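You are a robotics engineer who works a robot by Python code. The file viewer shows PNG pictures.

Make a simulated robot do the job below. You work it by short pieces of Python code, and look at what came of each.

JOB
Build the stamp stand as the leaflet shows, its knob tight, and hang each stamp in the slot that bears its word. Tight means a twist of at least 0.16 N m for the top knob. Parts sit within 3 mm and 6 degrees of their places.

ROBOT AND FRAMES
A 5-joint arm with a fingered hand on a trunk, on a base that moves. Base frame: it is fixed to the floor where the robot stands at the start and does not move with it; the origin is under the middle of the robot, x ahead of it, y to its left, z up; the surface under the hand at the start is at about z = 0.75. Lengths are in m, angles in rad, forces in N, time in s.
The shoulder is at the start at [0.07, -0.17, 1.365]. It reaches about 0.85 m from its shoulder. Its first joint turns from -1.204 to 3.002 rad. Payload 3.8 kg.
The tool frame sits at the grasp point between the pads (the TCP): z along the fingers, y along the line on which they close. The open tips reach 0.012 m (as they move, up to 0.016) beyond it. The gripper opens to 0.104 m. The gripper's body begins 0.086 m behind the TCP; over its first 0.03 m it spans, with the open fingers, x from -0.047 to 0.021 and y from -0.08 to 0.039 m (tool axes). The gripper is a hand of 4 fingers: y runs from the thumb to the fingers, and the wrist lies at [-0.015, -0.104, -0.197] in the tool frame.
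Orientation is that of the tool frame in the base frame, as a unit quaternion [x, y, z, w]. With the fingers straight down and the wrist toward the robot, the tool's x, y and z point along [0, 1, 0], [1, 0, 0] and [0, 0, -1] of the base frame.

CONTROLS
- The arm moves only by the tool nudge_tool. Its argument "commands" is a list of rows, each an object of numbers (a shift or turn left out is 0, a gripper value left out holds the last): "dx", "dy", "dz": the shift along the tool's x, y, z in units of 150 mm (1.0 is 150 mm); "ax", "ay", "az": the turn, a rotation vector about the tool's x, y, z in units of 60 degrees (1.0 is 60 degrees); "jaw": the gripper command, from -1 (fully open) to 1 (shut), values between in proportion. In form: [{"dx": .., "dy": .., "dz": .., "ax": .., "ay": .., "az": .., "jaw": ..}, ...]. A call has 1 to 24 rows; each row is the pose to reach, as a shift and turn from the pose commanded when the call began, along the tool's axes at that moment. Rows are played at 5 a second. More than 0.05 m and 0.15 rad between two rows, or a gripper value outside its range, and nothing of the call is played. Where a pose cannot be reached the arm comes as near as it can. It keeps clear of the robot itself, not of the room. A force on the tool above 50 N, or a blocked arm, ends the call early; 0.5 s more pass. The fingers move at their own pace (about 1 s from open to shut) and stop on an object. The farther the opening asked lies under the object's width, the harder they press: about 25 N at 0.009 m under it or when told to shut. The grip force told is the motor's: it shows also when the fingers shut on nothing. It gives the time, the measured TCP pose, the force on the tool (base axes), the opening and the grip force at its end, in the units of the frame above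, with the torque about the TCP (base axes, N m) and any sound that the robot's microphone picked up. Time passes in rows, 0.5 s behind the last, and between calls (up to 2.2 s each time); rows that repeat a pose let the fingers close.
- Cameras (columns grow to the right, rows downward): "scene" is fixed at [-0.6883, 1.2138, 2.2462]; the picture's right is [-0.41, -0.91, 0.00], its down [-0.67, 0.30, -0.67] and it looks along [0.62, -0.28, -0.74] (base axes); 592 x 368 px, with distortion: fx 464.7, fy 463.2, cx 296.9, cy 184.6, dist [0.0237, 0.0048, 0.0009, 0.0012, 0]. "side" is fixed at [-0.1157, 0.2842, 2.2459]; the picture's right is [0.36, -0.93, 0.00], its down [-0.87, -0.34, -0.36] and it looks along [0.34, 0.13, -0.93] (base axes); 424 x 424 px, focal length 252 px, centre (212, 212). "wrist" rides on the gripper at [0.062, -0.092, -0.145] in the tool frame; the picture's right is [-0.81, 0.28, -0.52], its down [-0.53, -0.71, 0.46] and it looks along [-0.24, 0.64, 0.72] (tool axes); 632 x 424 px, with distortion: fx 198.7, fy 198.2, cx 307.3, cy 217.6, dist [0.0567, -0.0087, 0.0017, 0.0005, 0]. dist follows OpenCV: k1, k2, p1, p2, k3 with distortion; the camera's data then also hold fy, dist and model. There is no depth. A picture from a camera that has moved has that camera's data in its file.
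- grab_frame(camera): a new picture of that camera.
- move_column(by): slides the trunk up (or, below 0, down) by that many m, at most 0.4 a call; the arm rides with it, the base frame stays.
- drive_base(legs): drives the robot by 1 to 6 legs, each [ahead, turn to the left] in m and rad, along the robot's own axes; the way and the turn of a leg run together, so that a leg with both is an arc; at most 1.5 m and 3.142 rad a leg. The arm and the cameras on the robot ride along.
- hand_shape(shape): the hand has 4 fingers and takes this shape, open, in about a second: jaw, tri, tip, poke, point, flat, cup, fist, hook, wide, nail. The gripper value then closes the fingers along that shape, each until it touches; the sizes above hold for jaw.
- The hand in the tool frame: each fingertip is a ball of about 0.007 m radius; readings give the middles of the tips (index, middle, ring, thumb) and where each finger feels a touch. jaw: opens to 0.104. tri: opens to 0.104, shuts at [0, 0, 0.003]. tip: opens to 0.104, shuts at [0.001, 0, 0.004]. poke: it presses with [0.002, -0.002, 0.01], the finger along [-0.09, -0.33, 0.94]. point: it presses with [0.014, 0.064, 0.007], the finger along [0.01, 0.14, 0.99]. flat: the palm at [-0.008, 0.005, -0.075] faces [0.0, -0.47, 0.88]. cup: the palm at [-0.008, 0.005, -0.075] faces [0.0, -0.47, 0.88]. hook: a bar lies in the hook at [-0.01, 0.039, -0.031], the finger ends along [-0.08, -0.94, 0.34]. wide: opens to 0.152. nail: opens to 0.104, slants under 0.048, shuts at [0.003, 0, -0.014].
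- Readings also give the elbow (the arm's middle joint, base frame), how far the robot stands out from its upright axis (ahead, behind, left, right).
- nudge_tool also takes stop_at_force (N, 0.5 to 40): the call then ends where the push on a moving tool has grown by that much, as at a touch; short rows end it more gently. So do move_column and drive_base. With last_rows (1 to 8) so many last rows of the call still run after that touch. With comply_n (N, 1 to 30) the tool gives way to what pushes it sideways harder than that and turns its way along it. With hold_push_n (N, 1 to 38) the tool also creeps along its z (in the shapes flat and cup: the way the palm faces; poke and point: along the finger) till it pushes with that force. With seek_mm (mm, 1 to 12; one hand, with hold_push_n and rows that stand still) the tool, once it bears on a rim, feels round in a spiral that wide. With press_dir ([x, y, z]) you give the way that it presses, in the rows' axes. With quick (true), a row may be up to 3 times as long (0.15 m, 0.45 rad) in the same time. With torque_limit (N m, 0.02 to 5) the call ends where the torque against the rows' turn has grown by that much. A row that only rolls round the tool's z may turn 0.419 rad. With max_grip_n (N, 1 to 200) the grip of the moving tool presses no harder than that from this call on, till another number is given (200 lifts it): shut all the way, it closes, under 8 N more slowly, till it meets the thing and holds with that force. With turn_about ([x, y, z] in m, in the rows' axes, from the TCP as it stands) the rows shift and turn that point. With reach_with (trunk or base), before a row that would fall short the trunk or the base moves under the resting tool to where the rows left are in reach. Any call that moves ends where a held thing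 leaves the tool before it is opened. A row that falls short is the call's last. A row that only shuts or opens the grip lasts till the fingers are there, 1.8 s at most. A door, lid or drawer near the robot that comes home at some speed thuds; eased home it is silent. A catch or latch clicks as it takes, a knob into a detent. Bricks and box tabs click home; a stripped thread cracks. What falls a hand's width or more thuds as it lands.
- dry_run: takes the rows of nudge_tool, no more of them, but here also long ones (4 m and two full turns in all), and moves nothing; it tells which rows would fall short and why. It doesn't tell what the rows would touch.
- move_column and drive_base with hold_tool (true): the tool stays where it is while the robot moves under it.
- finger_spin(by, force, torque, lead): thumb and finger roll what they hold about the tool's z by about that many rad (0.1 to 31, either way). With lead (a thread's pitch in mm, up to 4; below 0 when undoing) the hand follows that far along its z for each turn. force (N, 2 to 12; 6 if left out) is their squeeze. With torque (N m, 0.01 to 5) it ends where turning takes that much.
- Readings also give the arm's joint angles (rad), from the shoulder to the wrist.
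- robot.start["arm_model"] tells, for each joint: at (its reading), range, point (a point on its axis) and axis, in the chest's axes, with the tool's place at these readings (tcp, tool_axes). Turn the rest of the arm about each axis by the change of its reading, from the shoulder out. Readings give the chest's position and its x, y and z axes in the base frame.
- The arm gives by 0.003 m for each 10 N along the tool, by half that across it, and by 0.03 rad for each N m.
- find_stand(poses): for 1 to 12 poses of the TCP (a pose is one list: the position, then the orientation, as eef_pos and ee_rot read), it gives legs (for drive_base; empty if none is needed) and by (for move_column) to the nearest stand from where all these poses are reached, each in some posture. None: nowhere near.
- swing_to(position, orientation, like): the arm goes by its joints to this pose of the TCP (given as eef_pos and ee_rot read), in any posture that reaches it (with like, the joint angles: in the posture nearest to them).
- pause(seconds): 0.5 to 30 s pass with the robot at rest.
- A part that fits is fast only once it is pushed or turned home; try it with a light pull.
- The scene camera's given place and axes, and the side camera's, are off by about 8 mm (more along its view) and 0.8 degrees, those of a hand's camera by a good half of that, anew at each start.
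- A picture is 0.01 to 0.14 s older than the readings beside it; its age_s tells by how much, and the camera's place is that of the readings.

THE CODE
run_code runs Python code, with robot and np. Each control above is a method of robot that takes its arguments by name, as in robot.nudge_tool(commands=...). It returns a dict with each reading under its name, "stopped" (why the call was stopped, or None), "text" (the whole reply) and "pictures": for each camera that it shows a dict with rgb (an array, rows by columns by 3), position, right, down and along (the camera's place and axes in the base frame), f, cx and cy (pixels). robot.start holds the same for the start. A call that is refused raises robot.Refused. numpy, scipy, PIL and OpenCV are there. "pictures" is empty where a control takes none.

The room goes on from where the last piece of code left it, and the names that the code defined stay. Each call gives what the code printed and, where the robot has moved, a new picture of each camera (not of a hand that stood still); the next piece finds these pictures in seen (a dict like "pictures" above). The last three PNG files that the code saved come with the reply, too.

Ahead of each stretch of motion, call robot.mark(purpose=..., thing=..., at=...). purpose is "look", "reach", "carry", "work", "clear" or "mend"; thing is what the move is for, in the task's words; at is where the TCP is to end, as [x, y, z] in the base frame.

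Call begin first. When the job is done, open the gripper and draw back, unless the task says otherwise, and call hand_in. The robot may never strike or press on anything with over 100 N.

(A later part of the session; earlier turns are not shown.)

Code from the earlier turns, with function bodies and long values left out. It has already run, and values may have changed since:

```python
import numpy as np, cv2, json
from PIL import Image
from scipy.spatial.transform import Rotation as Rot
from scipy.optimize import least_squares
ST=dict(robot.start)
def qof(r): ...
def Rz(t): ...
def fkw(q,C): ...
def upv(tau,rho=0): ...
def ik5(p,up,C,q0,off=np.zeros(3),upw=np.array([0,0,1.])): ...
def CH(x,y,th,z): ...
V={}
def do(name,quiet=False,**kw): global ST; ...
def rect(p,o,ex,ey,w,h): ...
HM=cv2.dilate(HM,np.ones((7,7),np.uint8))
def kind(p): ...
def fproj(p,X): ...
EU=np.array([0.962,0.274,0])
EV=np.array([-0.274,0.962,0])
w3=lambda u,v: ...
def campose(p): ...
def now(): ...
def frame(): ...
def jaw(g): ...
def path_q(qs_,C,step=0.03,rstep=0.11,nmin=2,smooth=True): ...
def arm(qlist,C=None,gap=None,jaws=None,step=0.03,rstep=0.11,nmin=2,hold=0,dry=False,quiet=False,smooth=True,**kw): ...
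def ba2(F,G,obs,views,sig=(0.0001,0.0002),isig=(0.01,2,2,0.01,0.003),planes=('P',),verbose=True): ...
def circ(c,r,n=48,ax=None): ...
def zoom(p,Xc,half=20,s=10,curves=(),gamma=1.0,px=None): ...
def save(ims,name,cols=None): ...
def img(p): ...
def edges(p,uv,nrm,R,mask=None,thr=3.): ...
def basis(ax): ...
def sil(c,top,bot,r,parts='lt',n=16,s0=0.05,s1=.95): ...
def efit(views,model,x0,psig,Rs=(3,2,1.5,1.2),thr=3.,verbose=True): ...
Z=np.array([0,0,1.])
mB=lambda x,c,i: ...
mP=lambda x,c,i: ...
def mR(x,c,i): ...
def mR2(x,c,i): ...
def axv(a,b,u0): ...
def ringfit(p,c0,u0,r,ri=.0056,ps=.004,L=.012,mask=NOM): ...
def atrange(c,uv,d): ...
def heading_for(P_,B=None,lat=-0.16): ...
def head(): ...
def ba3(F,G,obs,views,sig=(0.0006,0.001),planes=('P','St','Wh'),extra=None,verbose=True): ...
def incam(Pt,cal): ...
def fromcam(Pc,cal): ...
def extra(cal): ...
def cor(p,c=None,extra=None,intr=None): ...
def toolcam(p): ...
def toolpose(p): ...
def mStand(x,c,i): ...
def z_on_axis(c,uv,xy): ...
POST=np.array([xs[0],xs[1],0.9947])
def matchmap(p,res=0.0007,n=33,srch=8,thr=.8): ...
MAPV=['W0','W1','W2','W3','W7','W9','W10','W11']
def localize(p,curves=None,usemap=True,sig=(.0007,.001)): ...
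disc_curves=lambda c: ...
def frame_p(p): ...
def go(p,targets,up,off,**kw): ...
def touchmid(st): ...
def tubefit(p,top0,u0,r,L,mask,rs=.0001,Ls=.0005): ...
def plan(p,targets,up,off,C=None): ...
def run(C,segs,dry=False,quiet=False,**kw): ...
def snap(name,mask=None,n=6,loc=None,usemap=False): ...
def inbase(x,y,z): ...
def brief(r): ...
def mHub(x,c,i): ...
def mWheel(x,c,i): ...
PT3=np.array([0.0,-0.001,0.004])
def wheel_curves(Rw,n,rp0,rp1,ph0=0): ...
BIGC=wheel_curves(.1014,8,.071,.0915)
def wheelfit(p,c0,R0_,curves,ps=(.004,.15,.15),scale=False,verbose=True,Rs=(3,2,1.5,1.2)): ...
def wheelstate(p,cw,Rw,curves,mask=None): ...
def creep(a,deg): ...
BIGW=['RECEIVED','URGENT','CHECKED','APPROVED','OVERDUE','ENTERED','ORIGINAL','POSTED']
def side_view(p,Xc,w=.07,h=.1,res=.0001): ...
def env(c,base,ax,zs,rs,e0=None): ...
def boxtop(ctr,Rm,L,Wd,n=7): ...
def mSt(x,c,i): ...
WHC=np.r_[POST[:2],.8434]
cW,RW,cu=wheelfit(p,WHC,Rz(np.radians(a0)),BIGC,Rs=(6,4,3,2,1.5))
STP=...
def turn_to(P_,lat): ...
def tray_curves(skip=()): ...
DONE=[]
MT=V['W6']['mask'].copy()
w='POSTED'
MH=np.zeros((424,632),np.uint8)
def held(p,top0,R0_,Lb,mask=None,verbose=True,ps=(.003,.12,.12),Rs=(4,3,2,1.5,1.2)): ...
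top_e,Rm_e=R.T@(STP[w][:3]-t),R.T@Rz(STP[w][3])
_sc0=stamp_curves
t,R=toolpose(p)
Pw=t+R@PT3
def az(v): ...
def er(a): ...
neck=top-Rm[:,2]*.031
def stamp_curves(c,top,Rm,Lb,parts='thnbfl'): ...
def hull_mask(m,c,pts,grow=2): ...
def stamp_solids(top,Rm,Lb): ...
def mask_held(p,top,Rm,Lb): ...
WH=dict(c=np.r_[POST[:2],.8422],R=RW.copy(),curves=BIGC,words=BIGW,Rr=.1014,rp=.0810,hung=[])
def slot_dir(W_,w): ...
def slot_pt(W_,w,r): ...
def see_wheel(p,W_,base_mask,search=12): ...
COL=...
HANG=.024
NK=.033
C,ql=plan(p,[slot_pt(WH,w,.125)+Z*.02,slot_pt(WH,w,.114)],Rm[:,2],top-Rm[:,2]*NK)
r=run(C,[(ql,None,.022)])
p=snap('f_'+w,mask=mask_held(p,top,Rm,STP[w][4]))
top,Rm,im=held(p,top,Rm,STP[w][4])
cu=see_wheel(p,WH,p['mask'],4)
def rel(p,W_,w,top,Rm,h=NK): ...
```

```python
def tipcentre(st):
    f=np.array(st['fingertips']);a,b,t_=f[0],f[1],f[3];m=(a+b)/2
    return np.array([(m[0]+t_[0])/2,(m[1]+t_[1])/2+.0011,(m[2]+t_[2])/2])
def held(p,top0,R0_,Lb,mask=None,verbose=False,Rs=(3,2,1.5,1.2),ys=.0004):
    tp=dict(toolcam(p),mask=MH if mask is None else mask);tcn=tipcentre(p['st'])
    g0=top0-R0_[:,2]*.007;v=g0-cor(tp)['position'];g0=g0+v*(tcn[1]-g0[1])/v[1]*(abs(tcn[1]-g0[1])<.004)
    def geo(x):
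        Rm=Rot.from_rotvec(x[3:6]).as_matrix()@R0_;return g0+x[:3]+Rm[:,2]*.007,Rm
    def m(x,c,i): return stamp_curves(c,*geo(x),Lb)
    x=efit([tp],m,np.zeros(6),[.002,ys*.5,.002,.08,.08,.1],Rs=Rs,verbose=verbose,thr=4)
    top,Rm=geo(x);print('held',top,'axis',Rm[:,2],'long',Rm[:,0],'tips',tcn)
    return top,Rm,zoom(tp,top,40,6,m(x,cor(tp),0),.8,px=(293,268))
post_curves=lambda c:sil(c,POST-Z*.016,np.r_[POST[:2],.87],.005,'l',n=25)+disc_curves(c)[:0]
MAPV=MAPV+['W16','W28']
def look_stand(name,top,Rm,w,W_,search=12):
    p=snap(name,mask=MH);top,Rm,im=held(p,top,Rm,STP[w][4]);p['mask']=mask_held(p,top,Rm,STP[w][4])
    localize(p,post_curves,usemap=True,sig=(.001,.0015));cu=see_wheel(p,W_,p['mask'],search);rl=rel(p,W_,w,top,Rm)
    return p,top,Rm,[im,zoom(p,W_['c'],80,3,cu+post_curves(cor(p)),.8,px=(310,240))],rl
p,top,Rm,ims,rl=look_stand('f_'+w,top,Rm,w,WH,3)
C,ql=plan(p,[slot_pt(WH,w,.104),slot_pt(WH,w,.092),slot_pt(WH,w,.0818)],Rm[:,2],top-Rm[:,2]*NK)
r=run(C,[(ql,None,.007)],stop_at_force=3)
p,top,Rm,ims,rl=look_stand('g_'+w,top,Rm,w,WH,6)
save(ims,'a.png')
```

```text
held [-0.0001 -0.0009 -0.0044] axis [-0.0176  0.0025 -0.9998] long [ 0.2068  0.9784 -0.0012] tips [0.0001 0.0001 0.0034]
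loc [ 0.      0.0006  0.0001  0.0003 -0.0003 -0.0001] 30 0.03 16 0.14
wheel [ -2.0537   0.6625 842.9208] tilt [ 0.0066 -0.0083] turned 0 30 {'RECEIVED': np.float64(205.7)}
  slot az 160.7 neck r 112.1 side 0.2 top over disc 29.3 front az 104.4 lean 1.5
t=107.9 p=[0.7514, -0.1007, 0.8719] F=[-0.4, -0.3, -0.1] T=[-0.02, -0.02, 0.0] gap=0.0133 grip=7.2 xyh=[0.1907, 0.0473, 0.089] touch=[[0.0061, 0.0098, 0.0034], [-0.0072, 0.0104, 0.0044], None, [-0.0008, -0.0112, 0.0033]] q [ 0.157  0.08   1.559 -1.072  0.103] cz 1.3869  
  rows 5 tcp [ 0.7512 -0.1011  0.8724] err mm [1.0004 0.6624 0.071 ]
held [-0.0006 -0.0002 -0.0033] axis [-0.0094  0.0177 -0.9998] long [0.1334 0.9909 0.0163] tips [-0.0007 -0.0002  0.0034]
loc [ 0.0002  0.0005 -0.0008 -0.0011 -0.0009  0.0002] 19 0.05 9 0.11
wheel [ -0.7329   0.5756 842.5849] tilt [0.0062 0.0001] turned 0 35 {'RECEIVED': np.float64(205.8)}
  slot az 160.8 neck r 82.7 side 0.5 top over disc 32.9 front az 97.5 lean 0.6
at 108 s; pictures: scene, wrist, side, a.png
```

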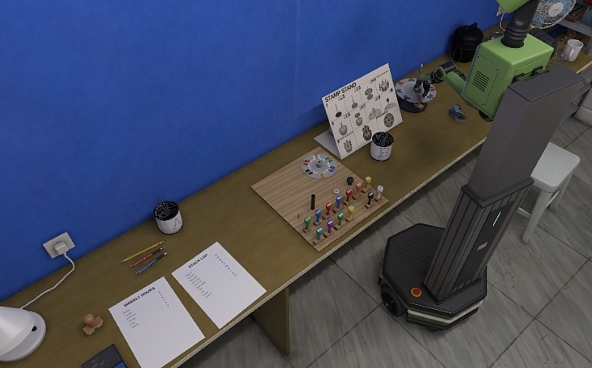

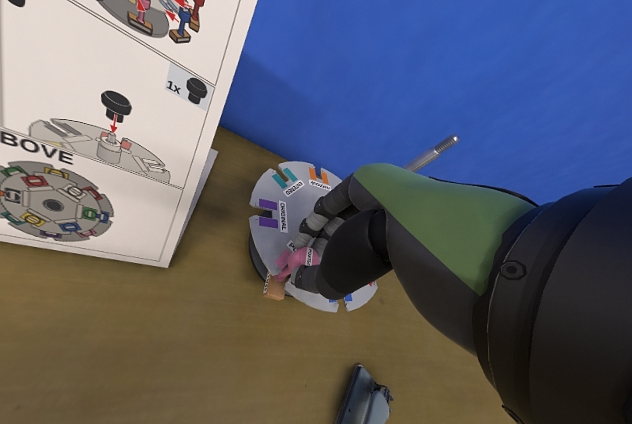

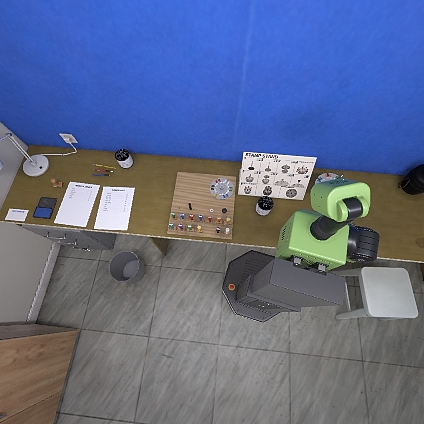

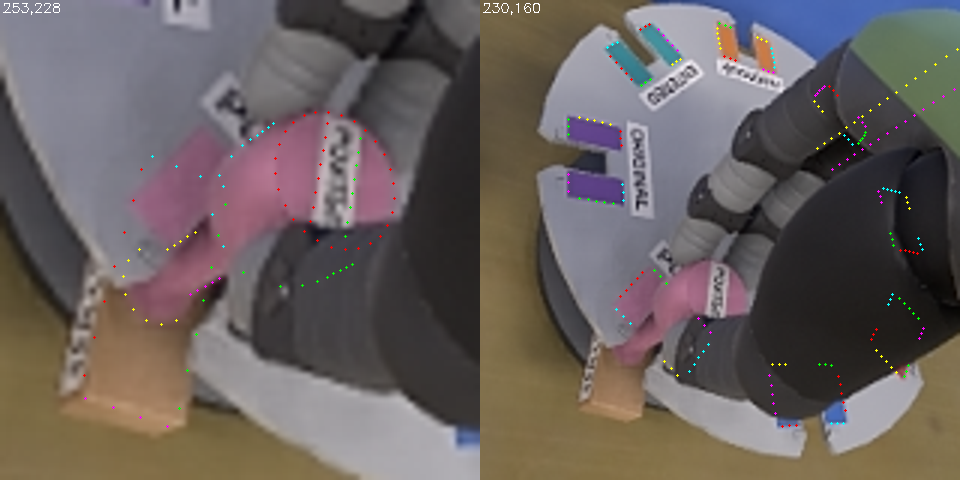

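```python
top=np.array([-0.0003,-0.0005,-0.0039]);a_=np.array([-0.0176,0.0025,-0.9998]);l_=np.array([0.2068,0.9784,-0.0012]);l_-=a_*(a_@l_);l_/=np.linalg.norm(l_);Rm=np.c_[l_,np.cross(a_,l_),a_]
def arc_targets(p,W_,a0_,top,Rm,h0=NK,h1=None,rr=None,up=None):
    "targets that take the neck from bearing a0 round to the bearing at which the stamp faces outward"
    rr=W_['rp'] if rr is None else rr;C=frame_p(p);q=qof(ST);a=112.;neck=top-Rm[:,2]*NK
    t,R=toolpose(p);dR=R@fkw(q,C)[1].T
    for _ in range(4):
        q,e=ik5(W_['c']+er(a)*rr,Rm[:,2],C,q,neck);a=az(dR@fkw(q,C)[1]@Rm[:,1])
    n=max(2,int(abs(a0_-a)/8));A=np.linspace(a0_,a,n+1)[1:];h1=h0 if h1 is None else h1
    return [W_['c']+er(x_)*rr+Z*(h0+(h1-h0)*(i+1)/n-NK) for i,x_ in enumerate(A)],a
T,aend=arc_targets(p,WH,az(slot_dir(WH,w)),top,Rm,h1=.030,rr=.0815);print(aend)
C,ql=plan(p,T,Rm[:,2],top-Rm[:,2]*NK)
r=run(C,[(ql,None,.009)])
WH['R']=Rz(np.radians(aend-az(slot_dir(WH,w))))@WH['R']
def held_top(p,top0,Rm,Lb):
    tp=dict(toolcam(p),mask=MH);tcn=tipcentre(p['st'])
    def m(x,c,i): return stamp_curves(c,top0+x[:3],Rot.from_rotvec(Rm[:,2]*x[3]).as_matrix()@Rm,Lb,'tl')
    x=efit([tp],m,np.zeros(4),[.001,.0002,.001,.03],Rs=(1.5,1.2),verbose=False,thr=4)
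    print('  top shift',x[:3]*1000,'yaw',round(np.degrees(x[3]),1),'tips',tcn);return top0+x[:3],zoom(tp,top0,40,6,stamp_curves(cor(tp),top0+x[:3],Rm,Lb),.8,px=(293,268))
def look_slot(name,top,Rm,w,W_,search=6):
    p=snap(name,mask=MH);top,im=held_top(p,top,Rm,STP[w][4]);p['mask']=mask_held(p,top,Rm,STP[w][4])
    localize(p,post_curves,usemap=True,sig=(.001,.0015));cu=see_wheel(p,W_,p['mask'],search);rl=rel(p,W_,w,top,Rm)
    return p,top,[im,zoom(p,W_['c'],80,3,cu+post_curves(cor(p)),.8,px=(320,270))],rl
p,top,ims,rl=look_slot('h_'+w,top,Rm,w,WH)
save(ims,'a.png')
```

```text
108.92076094190413
t=110.1 p=[0.8022, -0.0513, 0.8687] F=[-0.2, 0.4, -0.9] T=[0.0, -0.01, 0.03] gap=0.0137 grip=8.5 xyh=[0.1907, 0.0473, 0.089] touch=[[0.0055, 0.0099, 0.0041], [-0.0073, 0.012, 0.0038], None, [-0.0011, -0.0104, 0.003]] q [ 0.333 -0.003  1.306 -0.988 -0.033] cz 1.3869  
  rows 9 tcp [ 0.8034 -0.0521  0.8688] err mm [ 1.5804 -0.6739  0.1553]
  top shift [-0.1652 -0.0149  0.0919] yaw -0.1 tips [-0.0007 -0.0002  0.0034]
loc [-0.0005  0.0013 -0.0008 -0.0008 -0.0001 -0.0001] 22 0.04 5 0.13
wheel [ -0.2092   0.7567 842.5149] tilt [ 0.0121 -0.0004] turned 2 45 {'RECEIVED': np.float64(155.7)}
  slot az 110.7 neck r 80.4 side -1.5 top over disc 29.5 front az 108.7 lean 0.9
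at 110 s; pictures: scene, wrist, side, a.png
```

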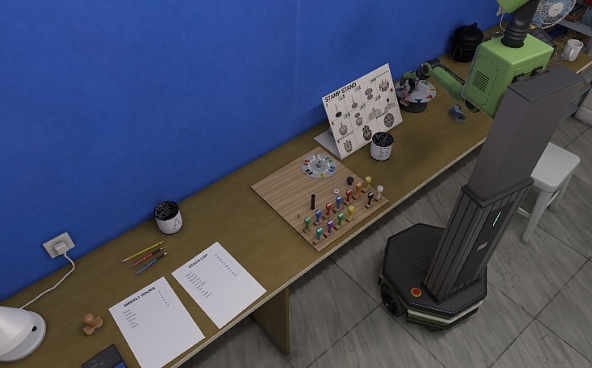

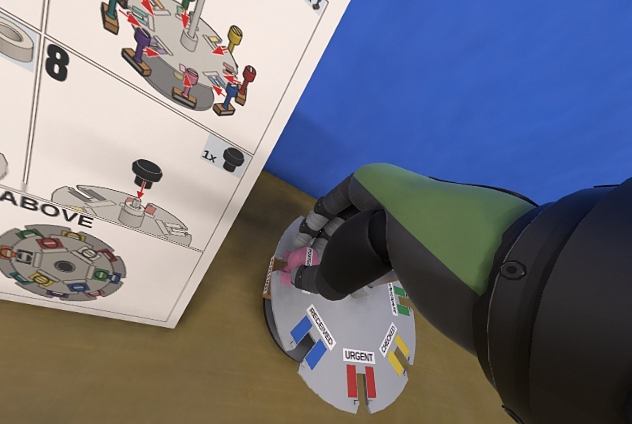

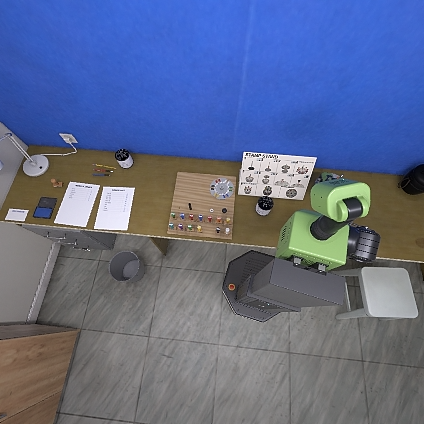

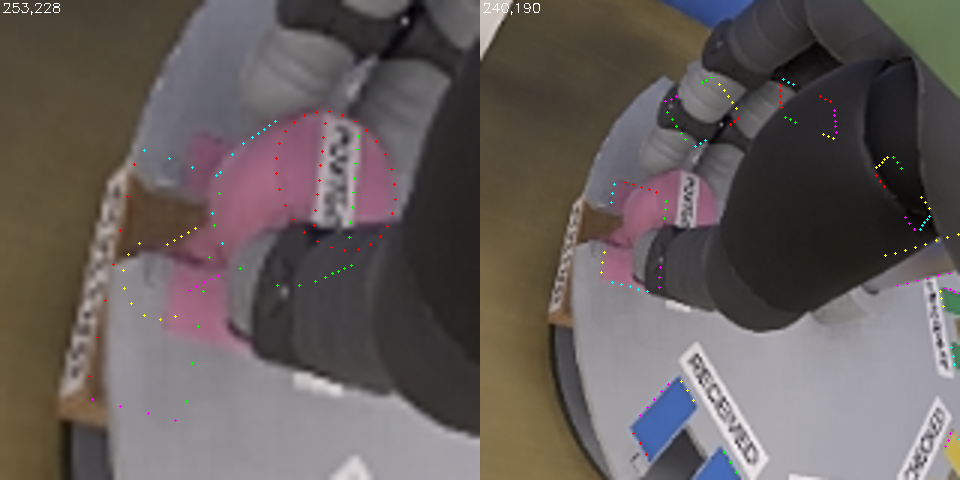

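```python
T=[slot_pt(WH,w,.081)+Z*(h-NK) for h in(.026,.018)]
C,ql=plan(p,T,Rm[:,2],top-Rm[:,2]*NK)
r=run(C,[(ql,None,.002)],stop_at_force=1.5)
p,top,ims,rl=look_slot('i_'+w,top,Rm,w,WH,3)
save(ims,'a.png')
```

```text
t=111.6 p=[0.8005, -0.0516, 0.8574] F=[-0.4, -0.1, 0.1] T=[0.01, 0.02, -0.03] gap=0.0134 grip=5.6 xyh=[0.1907, 0.0473, 0.089] touch=[[0.0078, 0.0095, 0.004], [-0.0059, 0.0106, 0.0041], None, [0.0004, -0.0119, 0.0026]] q [ 0.332 -0.003  1.271 -0.951 -0.033] cz 1.3869  
  rows 6 tcp [ 0.8021 -0.0516  0.858 ] err mm [1.9735 0.7628 0.9367]
  top shift [ 0.4455 -0.0735  0.8171] yaw -2.1 tips [-0.     -0.0006  0.0042]
loc [-0.      0.0014 -0.0012 -0.0007 -0.001   0.0002] 20 0.06 3 0.05
wheel [ -0.4922   1.0483 843.2808] tilt [-0.0011  0.0182] turned 0 37 {'RECEIVED': np.float64(155.7)}
  slot az 110.7 neck r 81.2 side -0.4 top over disc 19.2 front az 108.7 lean 1.2
at 112 s; pictures: scene, wrist, side, a.png
```

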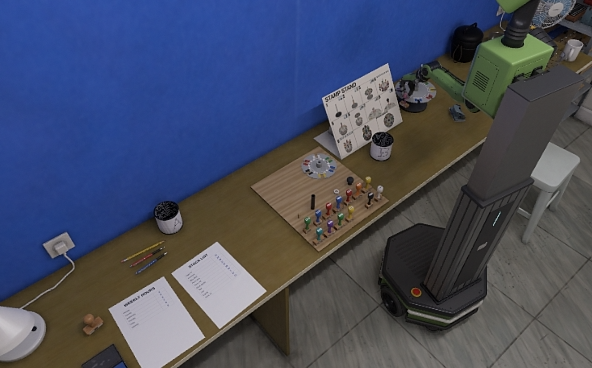

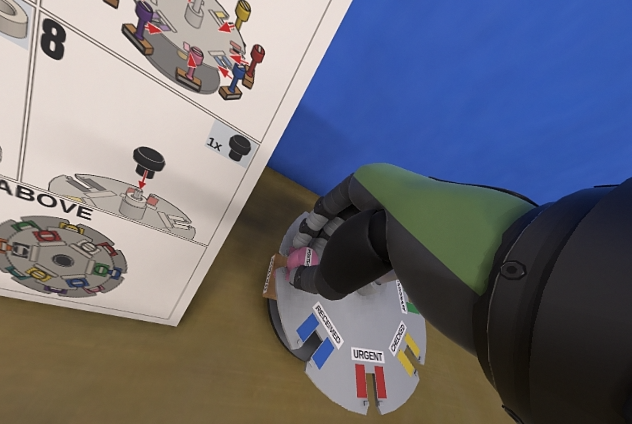

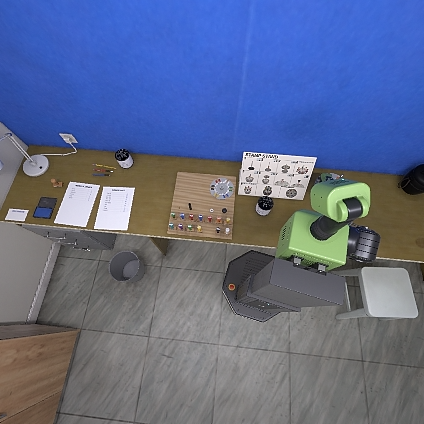

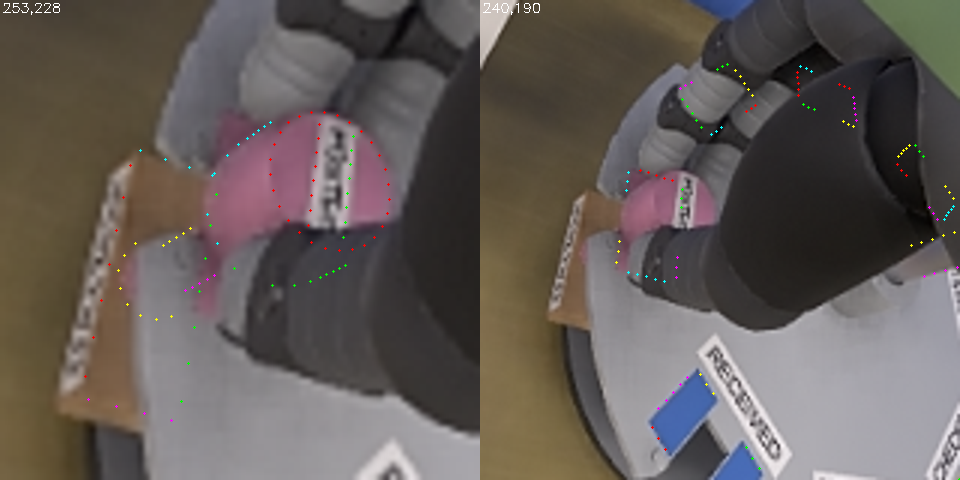

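```python
t,R=toolpose(p);Pw=t+R@PT3
C,ql=plan(p,[Pw+Z*.03,inbase(.50,-.156,.945)],[R.T@Z,upv(0)],PT3)
robot.mark(purpose='clear',thing='stamp '+w,at=[float(v) for v in inbase(.50,-.156,.945)])
r=run(C,[('wait',1,.036),('wait',1,.036),(ql[:1],.036,.015),(ql[1:],.036,.03)])
DONE.append(w);WH['hung'].append(w);HANG=.022
def look_hung(name,W_,ws,search=8,show=True):
    p=snap(name,mask=MT);localize(p,post_curves,usemap=True,sig=(.001,.0015));cu=see_wheel(p,W_,p['mask'],search);c=cor(p);cs=[]
    for w in ws:
        e=slot_dir(W_,w);n=W_['R'][:,2];tv=np.cross(n,e)
        def geo(x):
            R0_=np.c_[np.cross(e,n),e,n];Rm=Rot.from_rotvec(e*x[3]+tv*x[4]+n*x[5]).as_matrix()@R0_
            return W_['c']+e*x[0]+tv*x[1]+Rm[:,2]*x[2],Rm
        def m(x,c,i):
            top,Rm=geo(x);out=stamp_curves(c,top,Rm,STP[w][4],'thl');s=np.linspace(-.85,.85,9)[:,None]
            return out+[top-Rm[:,2]*h+Rm[:,1]*.0092+Rm[:,0]*STP[w][4]*s for h in(.0594,)]
        x=efit([p],m,[W_['rp'],0,HANG,0,0,0],[.003,.0008,.0007,.03,.03,.08],Rs=(2.5,1.5,1.2),verbose=False,thr=4)
        print(f'  {w}: r {x[0]*1000:.1f} side {x[1]*1000:.1f} hang {x[2]*1000:.1f} lean {np.degrees(x[3]):.1f} {np.degrees(x[4]):.1f} yaw {np.degrees(x[5]):.1f}');cs+=m(x,c,0)
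    return p,zoom(p,slot_pt(W_,ws[-1],.06),55,7,cu+cs,.8)
p,im=look_hung('j_'+w,WH,[w]);save([im],'a.png')
```

```text
t=115.0 p=[0.706, -0.061, 0.9496] F=[-0.7, -0.2, -0.4] T=[0.01, 0.0, -0.04] gap=0.0371 grip=0.1 xyh=[0.1907, 0.0473, 0.089] q [ 0.087  0.002  1.929 -1.372  0.   ] cz 1.3869  
  rows 9 tcp [ 0.7064 -0.0623  0.9492] err mm [1.5494 0.2273 0.2257]
loc [ 0.0005  0.0006 -0.0007  0.0001  0.0009 -0.0009] 56 0.03 0 
wheel [ -0.6584   0.3808 843.4912] tilt [ 0.0079 -0.0022] turned 0 15 {'RECEIVED': np.float64(155.8)}
  POSTED: r 81.4 side 0.3 hang 19.6 lean 1.1 -1.3 yaw -0.7
at 115 s; pictures: scene, wrist, side, a.png
```

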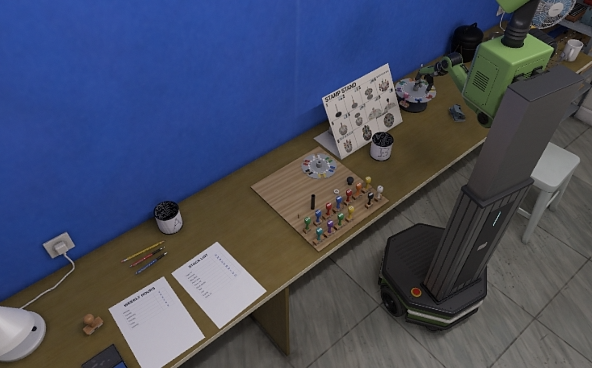

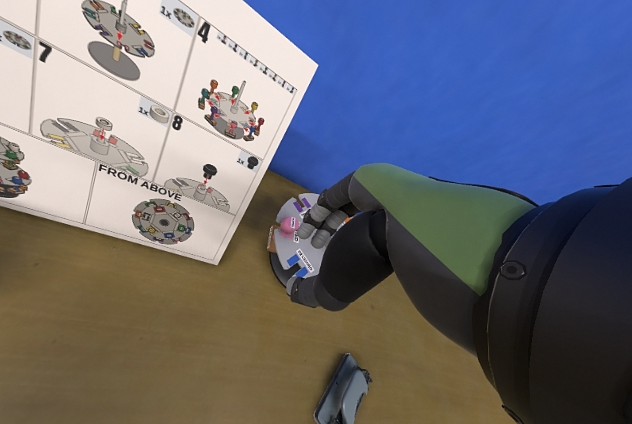

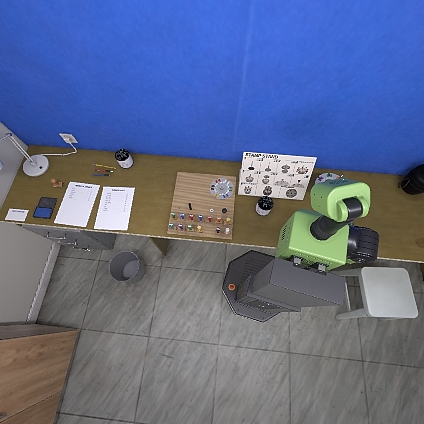

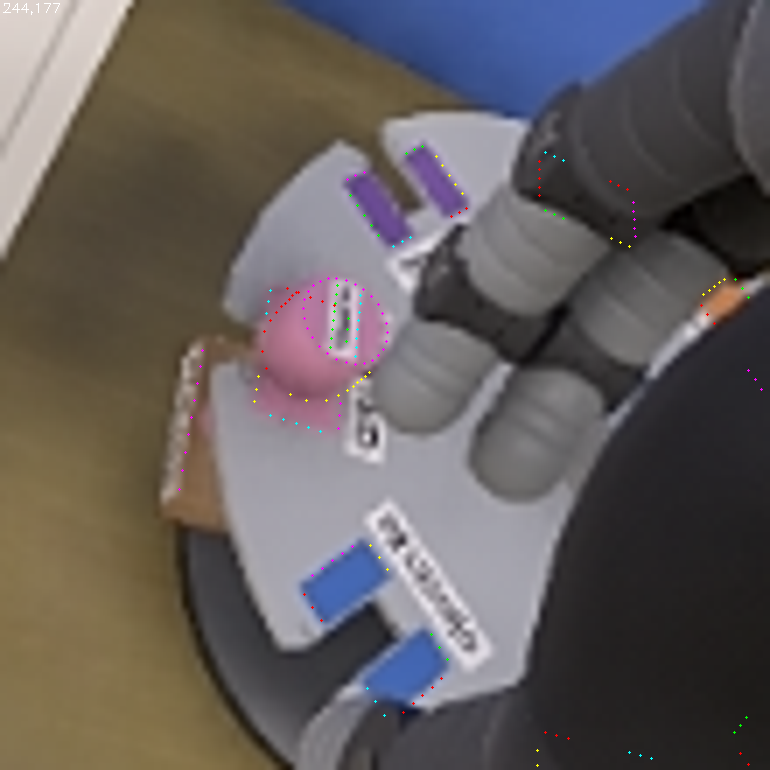

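```python
H={}
def fetch(w,tau=0,lat=-.156,carry=(.47,-.156,.95),depth=.008):
    robot.mark(purpose='reach',thing='stamp '+w,at=[float(v) for v in STP[w][:3]-Z*.004])
    r=turn_to(STP[w],lat)
    p=snap('a_'+w,mask=MT);localize(p,tray_curves(),usemap=False,sig=(.0012,.0015))
    up=upv(tau) if np.isscalar(tau) else tau;s=STP[w][:3]
    C,ql=plan(p,[s+Z*.03,s-Z*depth],up,PT3)
    r=run(C,[(ql[:1],.036,.03),(ql[1:],.036,.013)],quiet=True)
    if r is None or r['stopped']: print('stopped',r and r['stopped']);return
    p=snap('b_'+w,mask=MT);localize(p,tray_curves(),usemap=False,sig=(.0012,.0015));t,R=toolpose(p)
    x_=efit([p],lambda x,c,i:stamp_curves(c,np.r_[x[:2],s[2]],Rz(x[2]),STP[w][4]),[s[0],s[1],STP[w][3]],[.0015,.0015,.05],Rs=(2,1.5),verbose=False)
    print('stamp off its grid place',(x_[:2]-s[:2])*1000,'yaw',round(np.degrees(x_[2]-STP[w][3]),1));s=np.r_[x_[:2],s[2]]
    d=t+R@PT3-(s-Z*depth);print('pinch-head',d*1000,'F',r['ft_force'])
    H.update(w=w,p=p,s=s,yaw=x_[2],d=d,up=up,carry=carry,depth=depth)
    H['lab']=rect(cor(p),s+EU*.016+EV*.016,-EV*.032,-EU*.032,240,240)
    if np.abs(d).max()>.004: print('too far off');return
    return grip()
def grip():
    w,p,s,d,up=H['w'],H['p'],H['s'],H['d'],H['up'];t,R=toolpose(p);g=s-Z*H['depth'] if np.linalg.norm(d)>.001 else t+R@PT3
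    C,ql=plan(p,[g,g+Z*.088,inbase(*H['carry'])],up,PT3)
    segs=([(ql[:1],.032,.01)] if np.linalg.norm(d)>.001 else [])+[('wait',2,'shut')]
    r=run(C,segs,quiet=True,max_grip_n=8)
    T=r.get('touch',[None]*4);print('touch',T,'gap',r['finger_gap'])
    if T[0] is None or T[1] is None or T[3] is None: print('grip incomplete');return
    robot.mark(purpose='carry',thing='stamp '+w,at=[0.80,-0.05,0.865])
    pp=snap('c_'+w,mask=MH,n=2);pp['ext']=p['ext'];t,R=toolpose(pp)
    C,ql=plan(pp,[t+R@PT3+Z*.088,inbase(*H['carry'])],R.T@Z,PT3)
    r=run(C,[(ql,None,.03)],quiet=True)
    p2=snap('d_'+w,mask=MH)
    top,Rm,im=held(p2,R.T@(s-t),R.T@Rz(H['yaw']),STP[w][4]);H.update(top=top,Rm=Rm)
    save([H['lab'],cv2.resize(im,(240,240),interpolation=cv2.INTER_AREA)],'a.png');return True
def approach(W_,hd=0.1):
    w,top,Rm=H['w'],H['top'],H['Rm']
    r=do('drive_base',quiet=True,legs=[[0.0,float(hd-head())]])
    p,top,Rm,ims0,rl=look_stand('e_'+w,top,Rm,w,W_,10)
    C,ql=plan(p,[slot_pt(W_,w,W_['Rr']+.024)+Z*.02,slot_pt(W_,w,W_['Rr']+.012)],Rm[:,2],top-Rm[:,2]*NK)
    r=run(C,[(ql,None,.024)],quiet=True)
    p,top,Rm,ims,rl=look_stand('f_'+w,top,Rm,w,W_,3);H.update(p=p,top=top,Rm=Rm,rl=rl)
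    save(ims0[1:]+ims,'b.png');return rl
def insert(W_,hlow=.0215):
    w,p,top,Rm=H['w'],H['p'],H['top'],H['Rm'];rp=W_['rp']+.0006;a0_=az(slot_dir(W_,w))
    T1=[slot_pt(W_,w,W_['Rr']+.003),slot_pt(W_,w,rp+.0005)]
    _,aend=arc_targets(p,W_,a0_,top,Rm);n=max(2,int(abs(a0_-aend)/8))
    zt=lambda a:-(er(a)@W_['R'][:,2])*rp*Z
    T2=[W_['c']+er(a)*rp+zt(a)+Z*(-.004*(i+1)/n) for i,a in enumerate(np.linspace(a0_,aend-1.2,n+1)[1:])]
    T3=[W_['c']+er(aend)*(rp-.0003)+zt(aend)+Z*(hlow-NK)]
    C,ql=plan(p,T1+T2+T3,Rm[:,2],top-Rm[:,2]*NK)
    r=run(C,[(ql[:2],None,.007),(ql[2:-1],None,.008),(ql[-1:],None,.004)],quiet=True,stop_at_force=3)
    if r is None: return
    print('F',r['ft_force'],r['stopped'] or '')
    if r['stopped']: return
    W_['R']=Rz(np.radians(aend-a0_))@W_['R']
    p,top,ims,rl=look_slot('h_'+w,top,Rm,w,W_);H.update(p=p,top=top,rl=rl);save(ims,'c.png');return rl
def release(W_,back=(.46,-.156,.95),up=None):
    w,p=H['w'],H['p'];t,R=toolpose(p);Pw=t+R@PT3
    C,ql=plan(p,[Pw+Z*.03,inbase(*back)],[R.T@Z,upv(0) if up is None else up],PT3)
    robot.mark(purpose='clear',thing='stamp '+w,at=[float(v) for v in inbase(*back)])
    r=run(C,[('wait',2,.036),(ql[:1],.036,.015),(ql[1:],.036,.03)],quiet=True)
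    DONE.append(w);W_['hung'].append(w)
    p,im=look_hung('j_'+w,W_,W_['hung'][-2:]);save([cv2.resize(im,(550,550),interpolation=cv2.INTER_AREA)],'d.png')
HANG=.021
if fetch('RECEIVED'): approach(WH)
```

```text
t=118.9 p=[0.3479, 0.5506, 0.9486] F=[0.1, 0.6, -0.1] T=[-0.02, 0.02, 0.0] gap=0.0371 grip=0.0 xyh=[0.1905, 0.0489, 1.575] q [ 0.091  0.002  1.925 -1.372  0.   ] cz 1.3869  
loc [ 0.0003  0.0014 -0.0003  0.0018  0.002   0.0024] 0  502 0.24
loc [0.002  0.0006 0.0008 0.0021 0.0025 0.0013] 0  376 0.19
stamp off its grid place [-0.0012  0.1278] yaw -0.1
pinch-head [-0.0649  0.4637 -0.0036] F [0.8, -0.5, 0.2]
touch [[0.006, 0.0097, 0.0039], [-0.0054, 0.0083, 0.0039], None, [-0.0002, -0.0129, 0.0031]] gap 0.0158
held [ 0.0012 -0.0027 -0.0051] axis [-0.0224 -0.0049 -0.9997] long [ 0.3077  0.9514 -0.0116] tips [-0.0007 -0.0026  0.0036]
held [ 0.0013 -0.0018 -0.0044] axis [-0.0172 -0.0042 -0.9998] long [ 0.2569  0.9664 -0.0084] tips [-0.0001 -0.0017  0.0031]
loc [ 0.0011  0.0001 -0.0013  0.0005 -0.0012  0.0002] 59 0.04 0 
wheel [ -0.6475   0.4629 843.4872] tilt [ 0.0122 -0.0013] turned 1 6 {'RECEIVED': np.float64(155.8)}
  slot az 155.8 neck r 171.4 side -7.0 top over disc 112.8 front az 111.3 lean 1.1
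held [ 0.0025 -0.0044 -0.0076] axis [-0.0145 -0.0164 -0.9998] long [ 0.2523  0.9675 -0.0196] tips [-0.0001 -0.0017  0.0031]
loc [ 0.0009  0.001  -0.     -0.0012 -0.0026  0.0011] 31 0.04 12 0.2
wheel [ -0.8342   0.4667 843.2591] tilt [0.0094 0.0008] turned 0 21 {'RECEIVED': np.float64(155.4)}
  slot az 155.4 neck r 116.0 side -0.2 top over disc 36.2 front az 106.9 lean 1.1
at 129 s; pictures: scene, wrist, side, a.png, b.png
```

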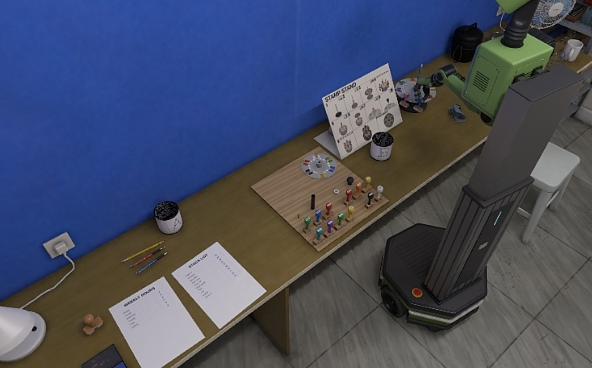

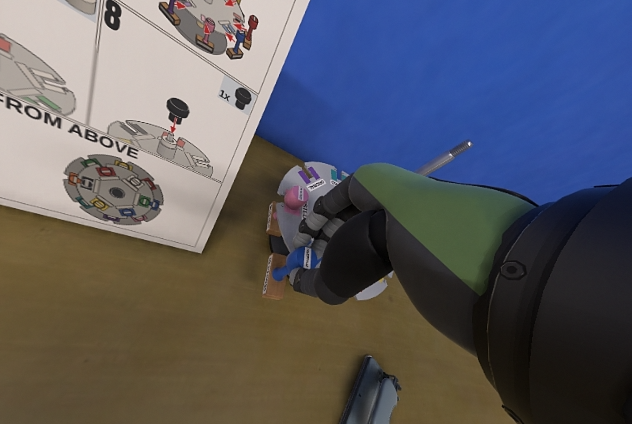

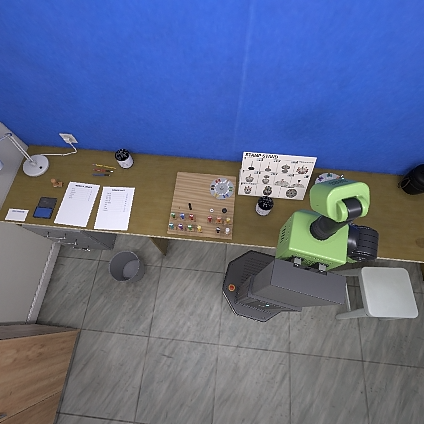

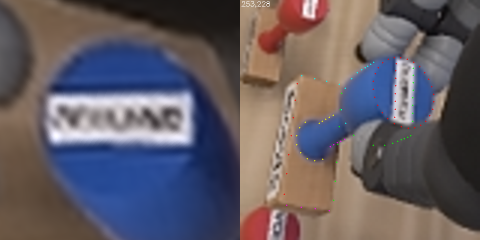

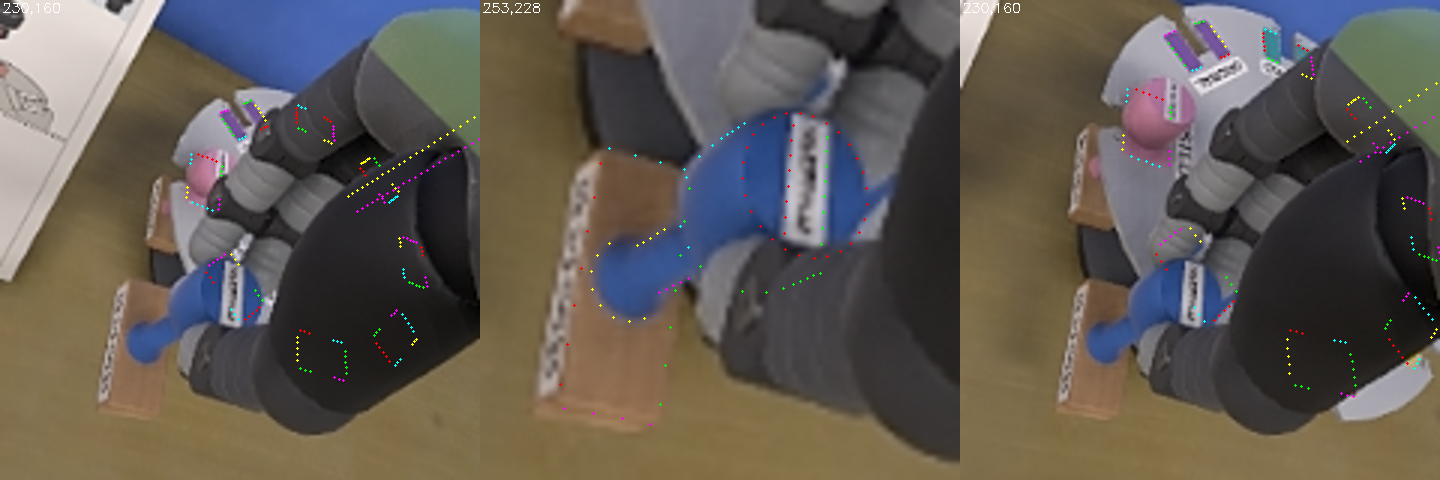

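```python
def efit(views,model,x0,psig,Rs=(3,2,1.5,1.2),thr=3.,verbose=True):
    x0=np.array(x0,float);x=x0.copy();psig=np.array(psig,float);cs=[cor(p) for p in views]
    for R in Rs:
        data=[]
        for i,(p,c) in enumerate(zip(views,cs)):
            uvs=[fproj(c,cu) for cu in model(x,c,i)];tn=np.vstack([np.gradient(u,axis=0) for u in uvs]);uv=np.vstack(uvs)
            nr=np.c_[tn[:,1],-tn[:,0]];nr/=np.linalg.norm(nr,axis=1)[:,None]+1e-9
            e,ok=edges(p,uv,nr,R,p.get('mask',HM if kind(p)=='w' else None),thr);data.append((e,nr,ok))
        def res(x): return [(((fproj(c,np.vstack(model(x,c,i)))-e)*nr).sum(1))[ok] for i,(c,(e,nr,ok)) in enumerate(zip(cs,data))]
        def f(x):
            r=np.concatenate(res(x))/0.35;return np.r_[np.sign(r)*np.sqrt(np.log1p(r*r)),(x-x0)/psig]
        s=least_squares(f,x,x_scale=psig);x=s.x
    sd=np.sqrt(np.diag(np.linalg.inv(s.jac.T@s.jac)))
    if verbose: print('fit',x,'sd',sd,[(len(r),round(float(np.median(np.abs(r))),2)) for r in res(x) if len(r)])
    return x
def held(p,top0,R0_,Lb,mask=None,verbose=False,Rs=(3,2,1.5,1.2),ys=.0002):
    tp=dict(toolcam(p),mask=MH if mask is None else mask);tcn=tipcentre(p['st'])
    g0=top0-R0_[:,2]*.007;g0[1]=tcn[1];g0[0]=(g0[0]+tcn[0])/2
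    def geo(x):
        Rm=Rot.from_rotvec(x[3:6]).as_matrix()@R0_;return g0+x[:3]+Rm[:,2]*.007,Rm
    def m(x,c,i): return stamp_curves(c,*geo(x),Lb)
    x=efit([tp],m,np.zeros(6),[.0015,ys,.0015,.05,.05,.03],Rs=Rs,verbose=verbose,thr=4)
    top,Rm=geo(x);print('held',top,'axis',Rm[:2,2],'long',Rm[:2,0],'tips',tcn)
    return top,Rm,zoom(tp,top,40,6,m(x,cor(tp),0),.8,px=(293,268))
w='RECEIVED'
p,top,Rm,ims,rl=look_stand('f_'+w,np.array([.0008,-.0017,-.004]),H['Rm'],w,WH,2);H.update(p=p,top=top,Rm=Rm,rl=rl)
if abs(rl[1])<.003: insert(WH)
```

```text
held [ 0.0011 -0.0018 -0.004 ] axis [-0.0186 -0.0051] long [0.2591 0.9658] tips [-0.0001 -0.0017  0.0031]
loc [ 0.0009  0.001  -0.     -0.0012 -0.0026  0.0011] 31 0.04 12 0.19
wheel [ -0.7922   0.437  843.3269] tilt [0.0092 0.0019] turned 0 21 {'RECEIVED': np.float64(155.5)}
  slot az 155.5 neck r 113.5 side 0.0 top over disc 32.6 front az 107.3 lean 0.4
F [0.0, -0.1, -0.5] 
  top shift [ 0.7542  0.0172 -0.8997] yaw -0.3 tips [ 0.0007 -0.0019  0.0031]
loc [-0.0001  0.0001  0.0003 -0.0005  0.     -0.    ] 20 0.04 2 0.08
wheel [ -0.7379   1.4475 842.6952] tilt [ 0.0091 -0.0021] turned 0 37 {'RECEIVED': np.float64(111.7)}
  slot az 111.7 neck r 80.8 side -0.9 top over disc 22.9 front az 111.0 lean 0.6
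at 134 s; pictures: scene, wrist, side, c.png
```

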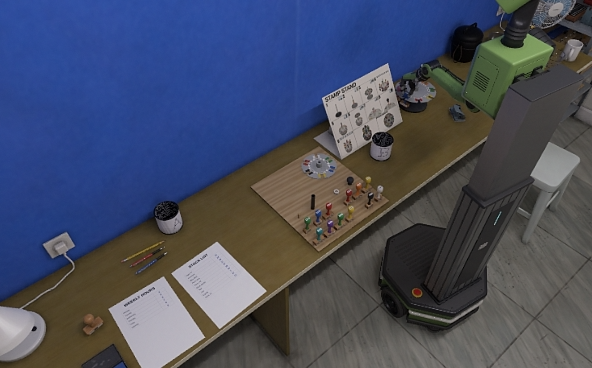

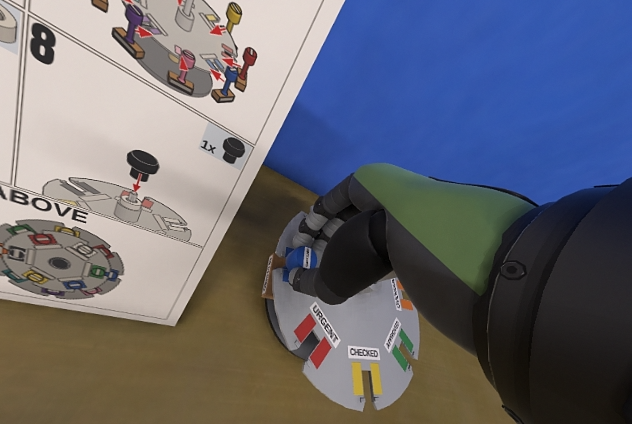

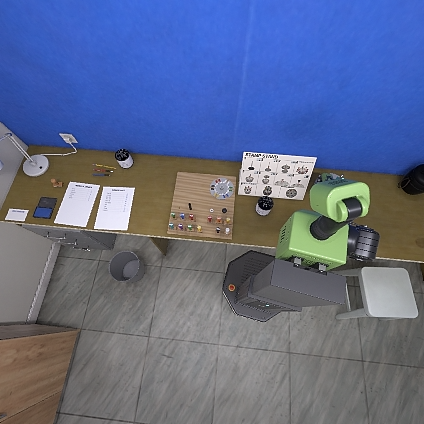

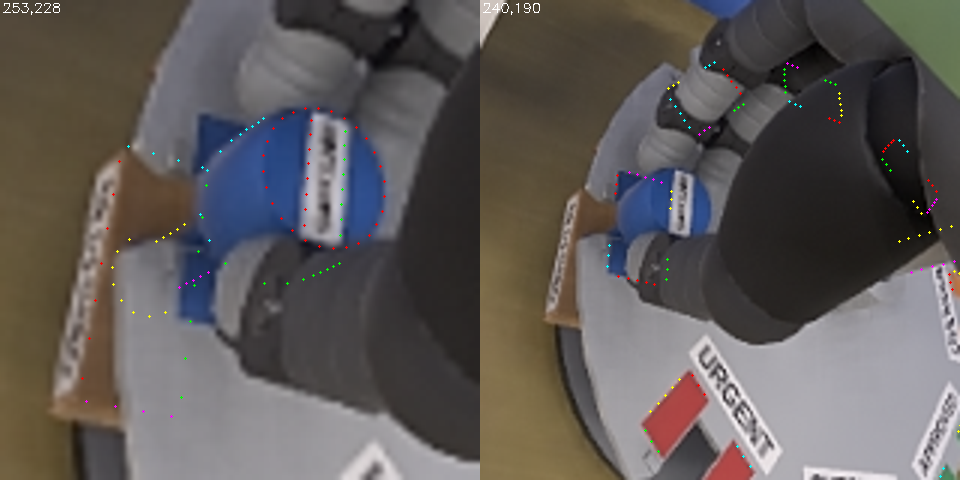

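```python
def cycle(w,W_,**kw):
    if not fetch(w,**kw): return
    rl=approach(W_)
    if abs(rl[1])<.003 and abs(rl[2]-NK)<.005: insert(W_)
    else: print('not lined up')
    a=[np.array(Image.open(n)) for n in('d.png','a.png','c.png')]
    a=[cv2.resize(x_,(int(x_.shape[1]*330/x_.shape[0]),330),interpolation=cv2.INTER_AREA) for x_ in a]
    import os
    for n in('a.png','b.png','c.png','d.png'): os.rename(n,'/tmp/last_'+n.replace('.png','.img'))
    Image.fromarray(np.hstack(a)).save('e.png')
release(WH);cycle('URGENT',WH)
```

```text
loc [ 0.0004  0.0014 -0.0003 -0.0005 -0.0025  0.0004] 59 0.03 0 
wheel [ -0.6825   1.0692 842.8479] tilt [0.004  0.0093] turned 0 3 {'RECEIVED': np.float64(111.6)}
  POSTED: r 82.5 side 0.1 hang 21.0 lean 0.1 1.6 yaw 2.1
  RECEIVED: r 83.7 side 0.4 hang 20.6 lean -1.5 1.4 yaw -0.7
t=141.1 p=[0.334, 0.5137, 0.9525] F=[0.6, 0.1, 0.9] T=[-0.02, 0.0, -0.01] gap=0.0367 grip=0.1 xyh=[0.1939, 0.0489, 1.6] q [-0.028  0.003  2.072 -1.393  0.005] cz 1.3869  
loc [ 0.0011  0.0005 -0.0006  0.001   0.0016  0.0008] 0  476 0.21
loc [0.0001 0.001  0.0005 0.0009 0.0024 0.0014] 0  285 0.2
stamp off its grid place [0.0037 0.0016] yaw -0.1
pinch-head [ 0.1634 -0.5382 -0.0103] F [-0.4, 0.7, 0.4]
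touch [[0.0064, 0.0077, 0.0039], [-0.0061, 0.009, 0.0044], None, [-0.0002, -0.0134, 0.0034]] gap 0.0158
held [ 0.0001 -0.0029 -0.0053] axis [-0.0092 -0.0169] long [0.2963 0.9549] tips [ 0.0006 -0.0028  0.0036]
held [ 0.0003 -0.003  -0.0055] axis [-0.0128 -0.0156] long [0.2789 0.9602] tips [ 0.001  -0.0029  0.0035]
loc [ 0.0011  0.0005 -0.0005 -0.0001 -0.0014  0.0011] 59 0.03 0 
wheel [ -0.643    1.1596 842.8602] tilt [0.0038 0.0083] turned 0 0 {'RECEIVED': np.float64(111.3)}
  slot az 156.3 neck r 170.6 side -9.4 top over disc 117.1 front az 112.7 lean 1.7
held [ 0.0005 -0.0029 -0.0058] axis [-0.0084 -0.0137] long [0.2748 0.9614] tips [ 0.001  -0.0029  0.0035]
loc [ 0.0004  0.0017  0.0009 -0.0003  0.     -0.0011] 30 0.03 13 0.04
wheel [ -1.2752   0.927  843.0068] tilt [ 0.0065 -0.0003] turned 0 9 {'RECEIVED': np.float64(111.6)}
  slot az 156.6 neck r 113.8 side -2.3 top over disc 32.2 front az 107.9 lean 0.5
F [-0.2, 0.6, -0.6] 
  top shift [ 0.1548  0.0586 -0.6977] yaw -0.6 tips [ 0.     -0.0021  0.0037]
loc [ 0.0004  0.0012 -0.0004 -0.0008 -0.0003  0.0004] 20 0.05 2 0.19
wheel [ -1.1285   1.1256 843.087 ] tilt [0.0322 0.0114] turned 1 37 {'RECEIVED': np.float64(66.2)}
  slot az 111.2 neck r 80.6 side 0.1 top over disc 21.8 front az 111.0 lean 1.7
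at 157 s; pictures: scene, wrist, side, e.png
```

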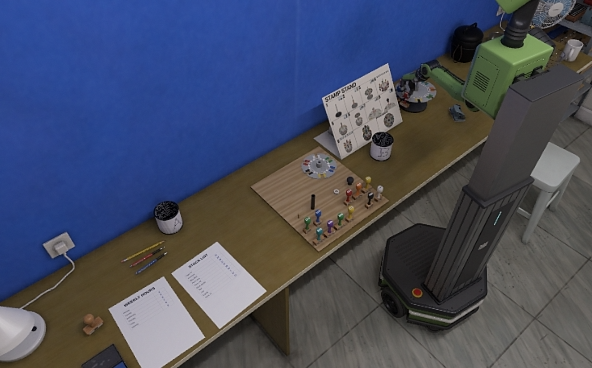

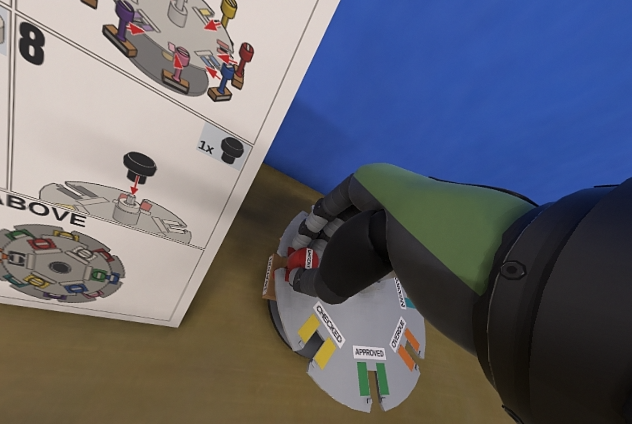

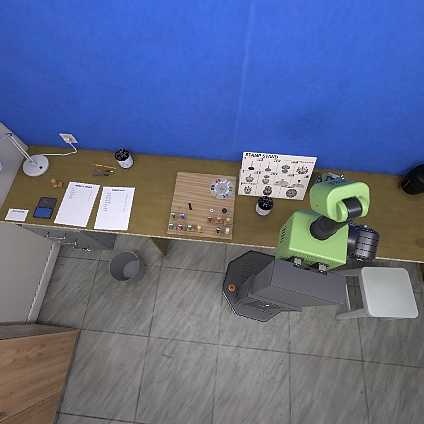

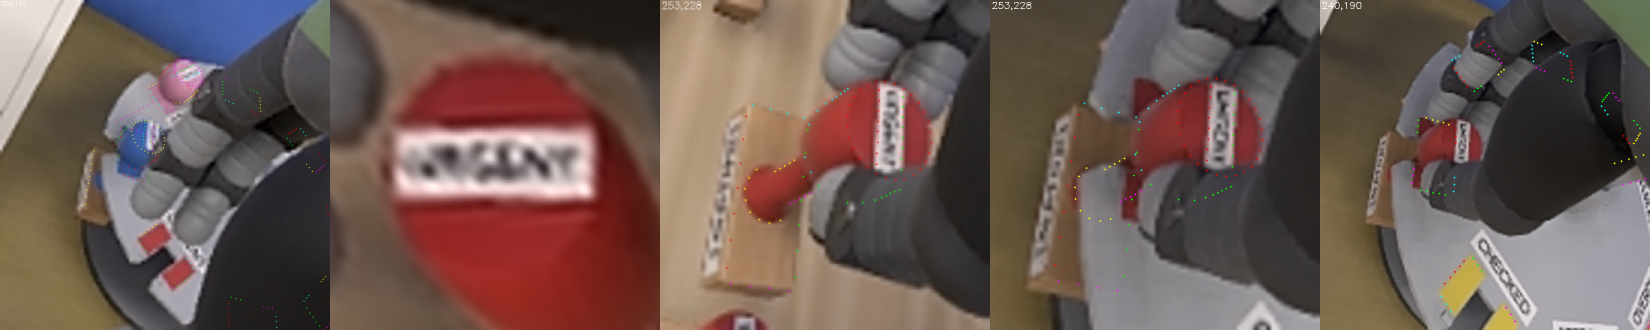

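```python
def topview(p,W_,w,h=0.,half=.03,n=450):
    e=slot_dir(W_,w);nn=W_['R'][:,2];tv=np.cross(nn,e);c0=W_['c']+e*W_['rp']+nn*h
    im=rect(cor(p),c0-tv*half-e*half,tv*2*half,e*2*half,n,n);s=n/(2*half)
    if h>0: cv2.circle(im,(n//2,n//2),int(.0104*s),(0,255,0),1)
    else:
        for sg in(1,-1): cv2.rectangle(im,(int(n/2+sg*.0062*s),int(n/2+(.071-W_['rp'])*s)),(int(n/2+sg*.0167*s),int(n/2+(.0915-W_['rp'])*s)),(255,255,0),1)
        cv2.circle(im,(n//2,int(n/2-W_['rp']*s)),int(W_['Rr']*s),(255,255,0),1)
    return im
ims=[]
for k,w_,a in(('j_POSTED','POSTED',110.8),('j_RECEIVED','RECEIVED',111.5)):
    W2=dict(WH,c=np.r_[POST[:2],.8428],R=Rz(np.radians(a-45*BIGW.index(w_))))
    ims+=[topview(V[k],W2,w_,0,n=400),topview(V[k],W2,w_,.021,n=400)]
save(ims,'a.png')
```

```text
at 157 s; pictures: a.png
```

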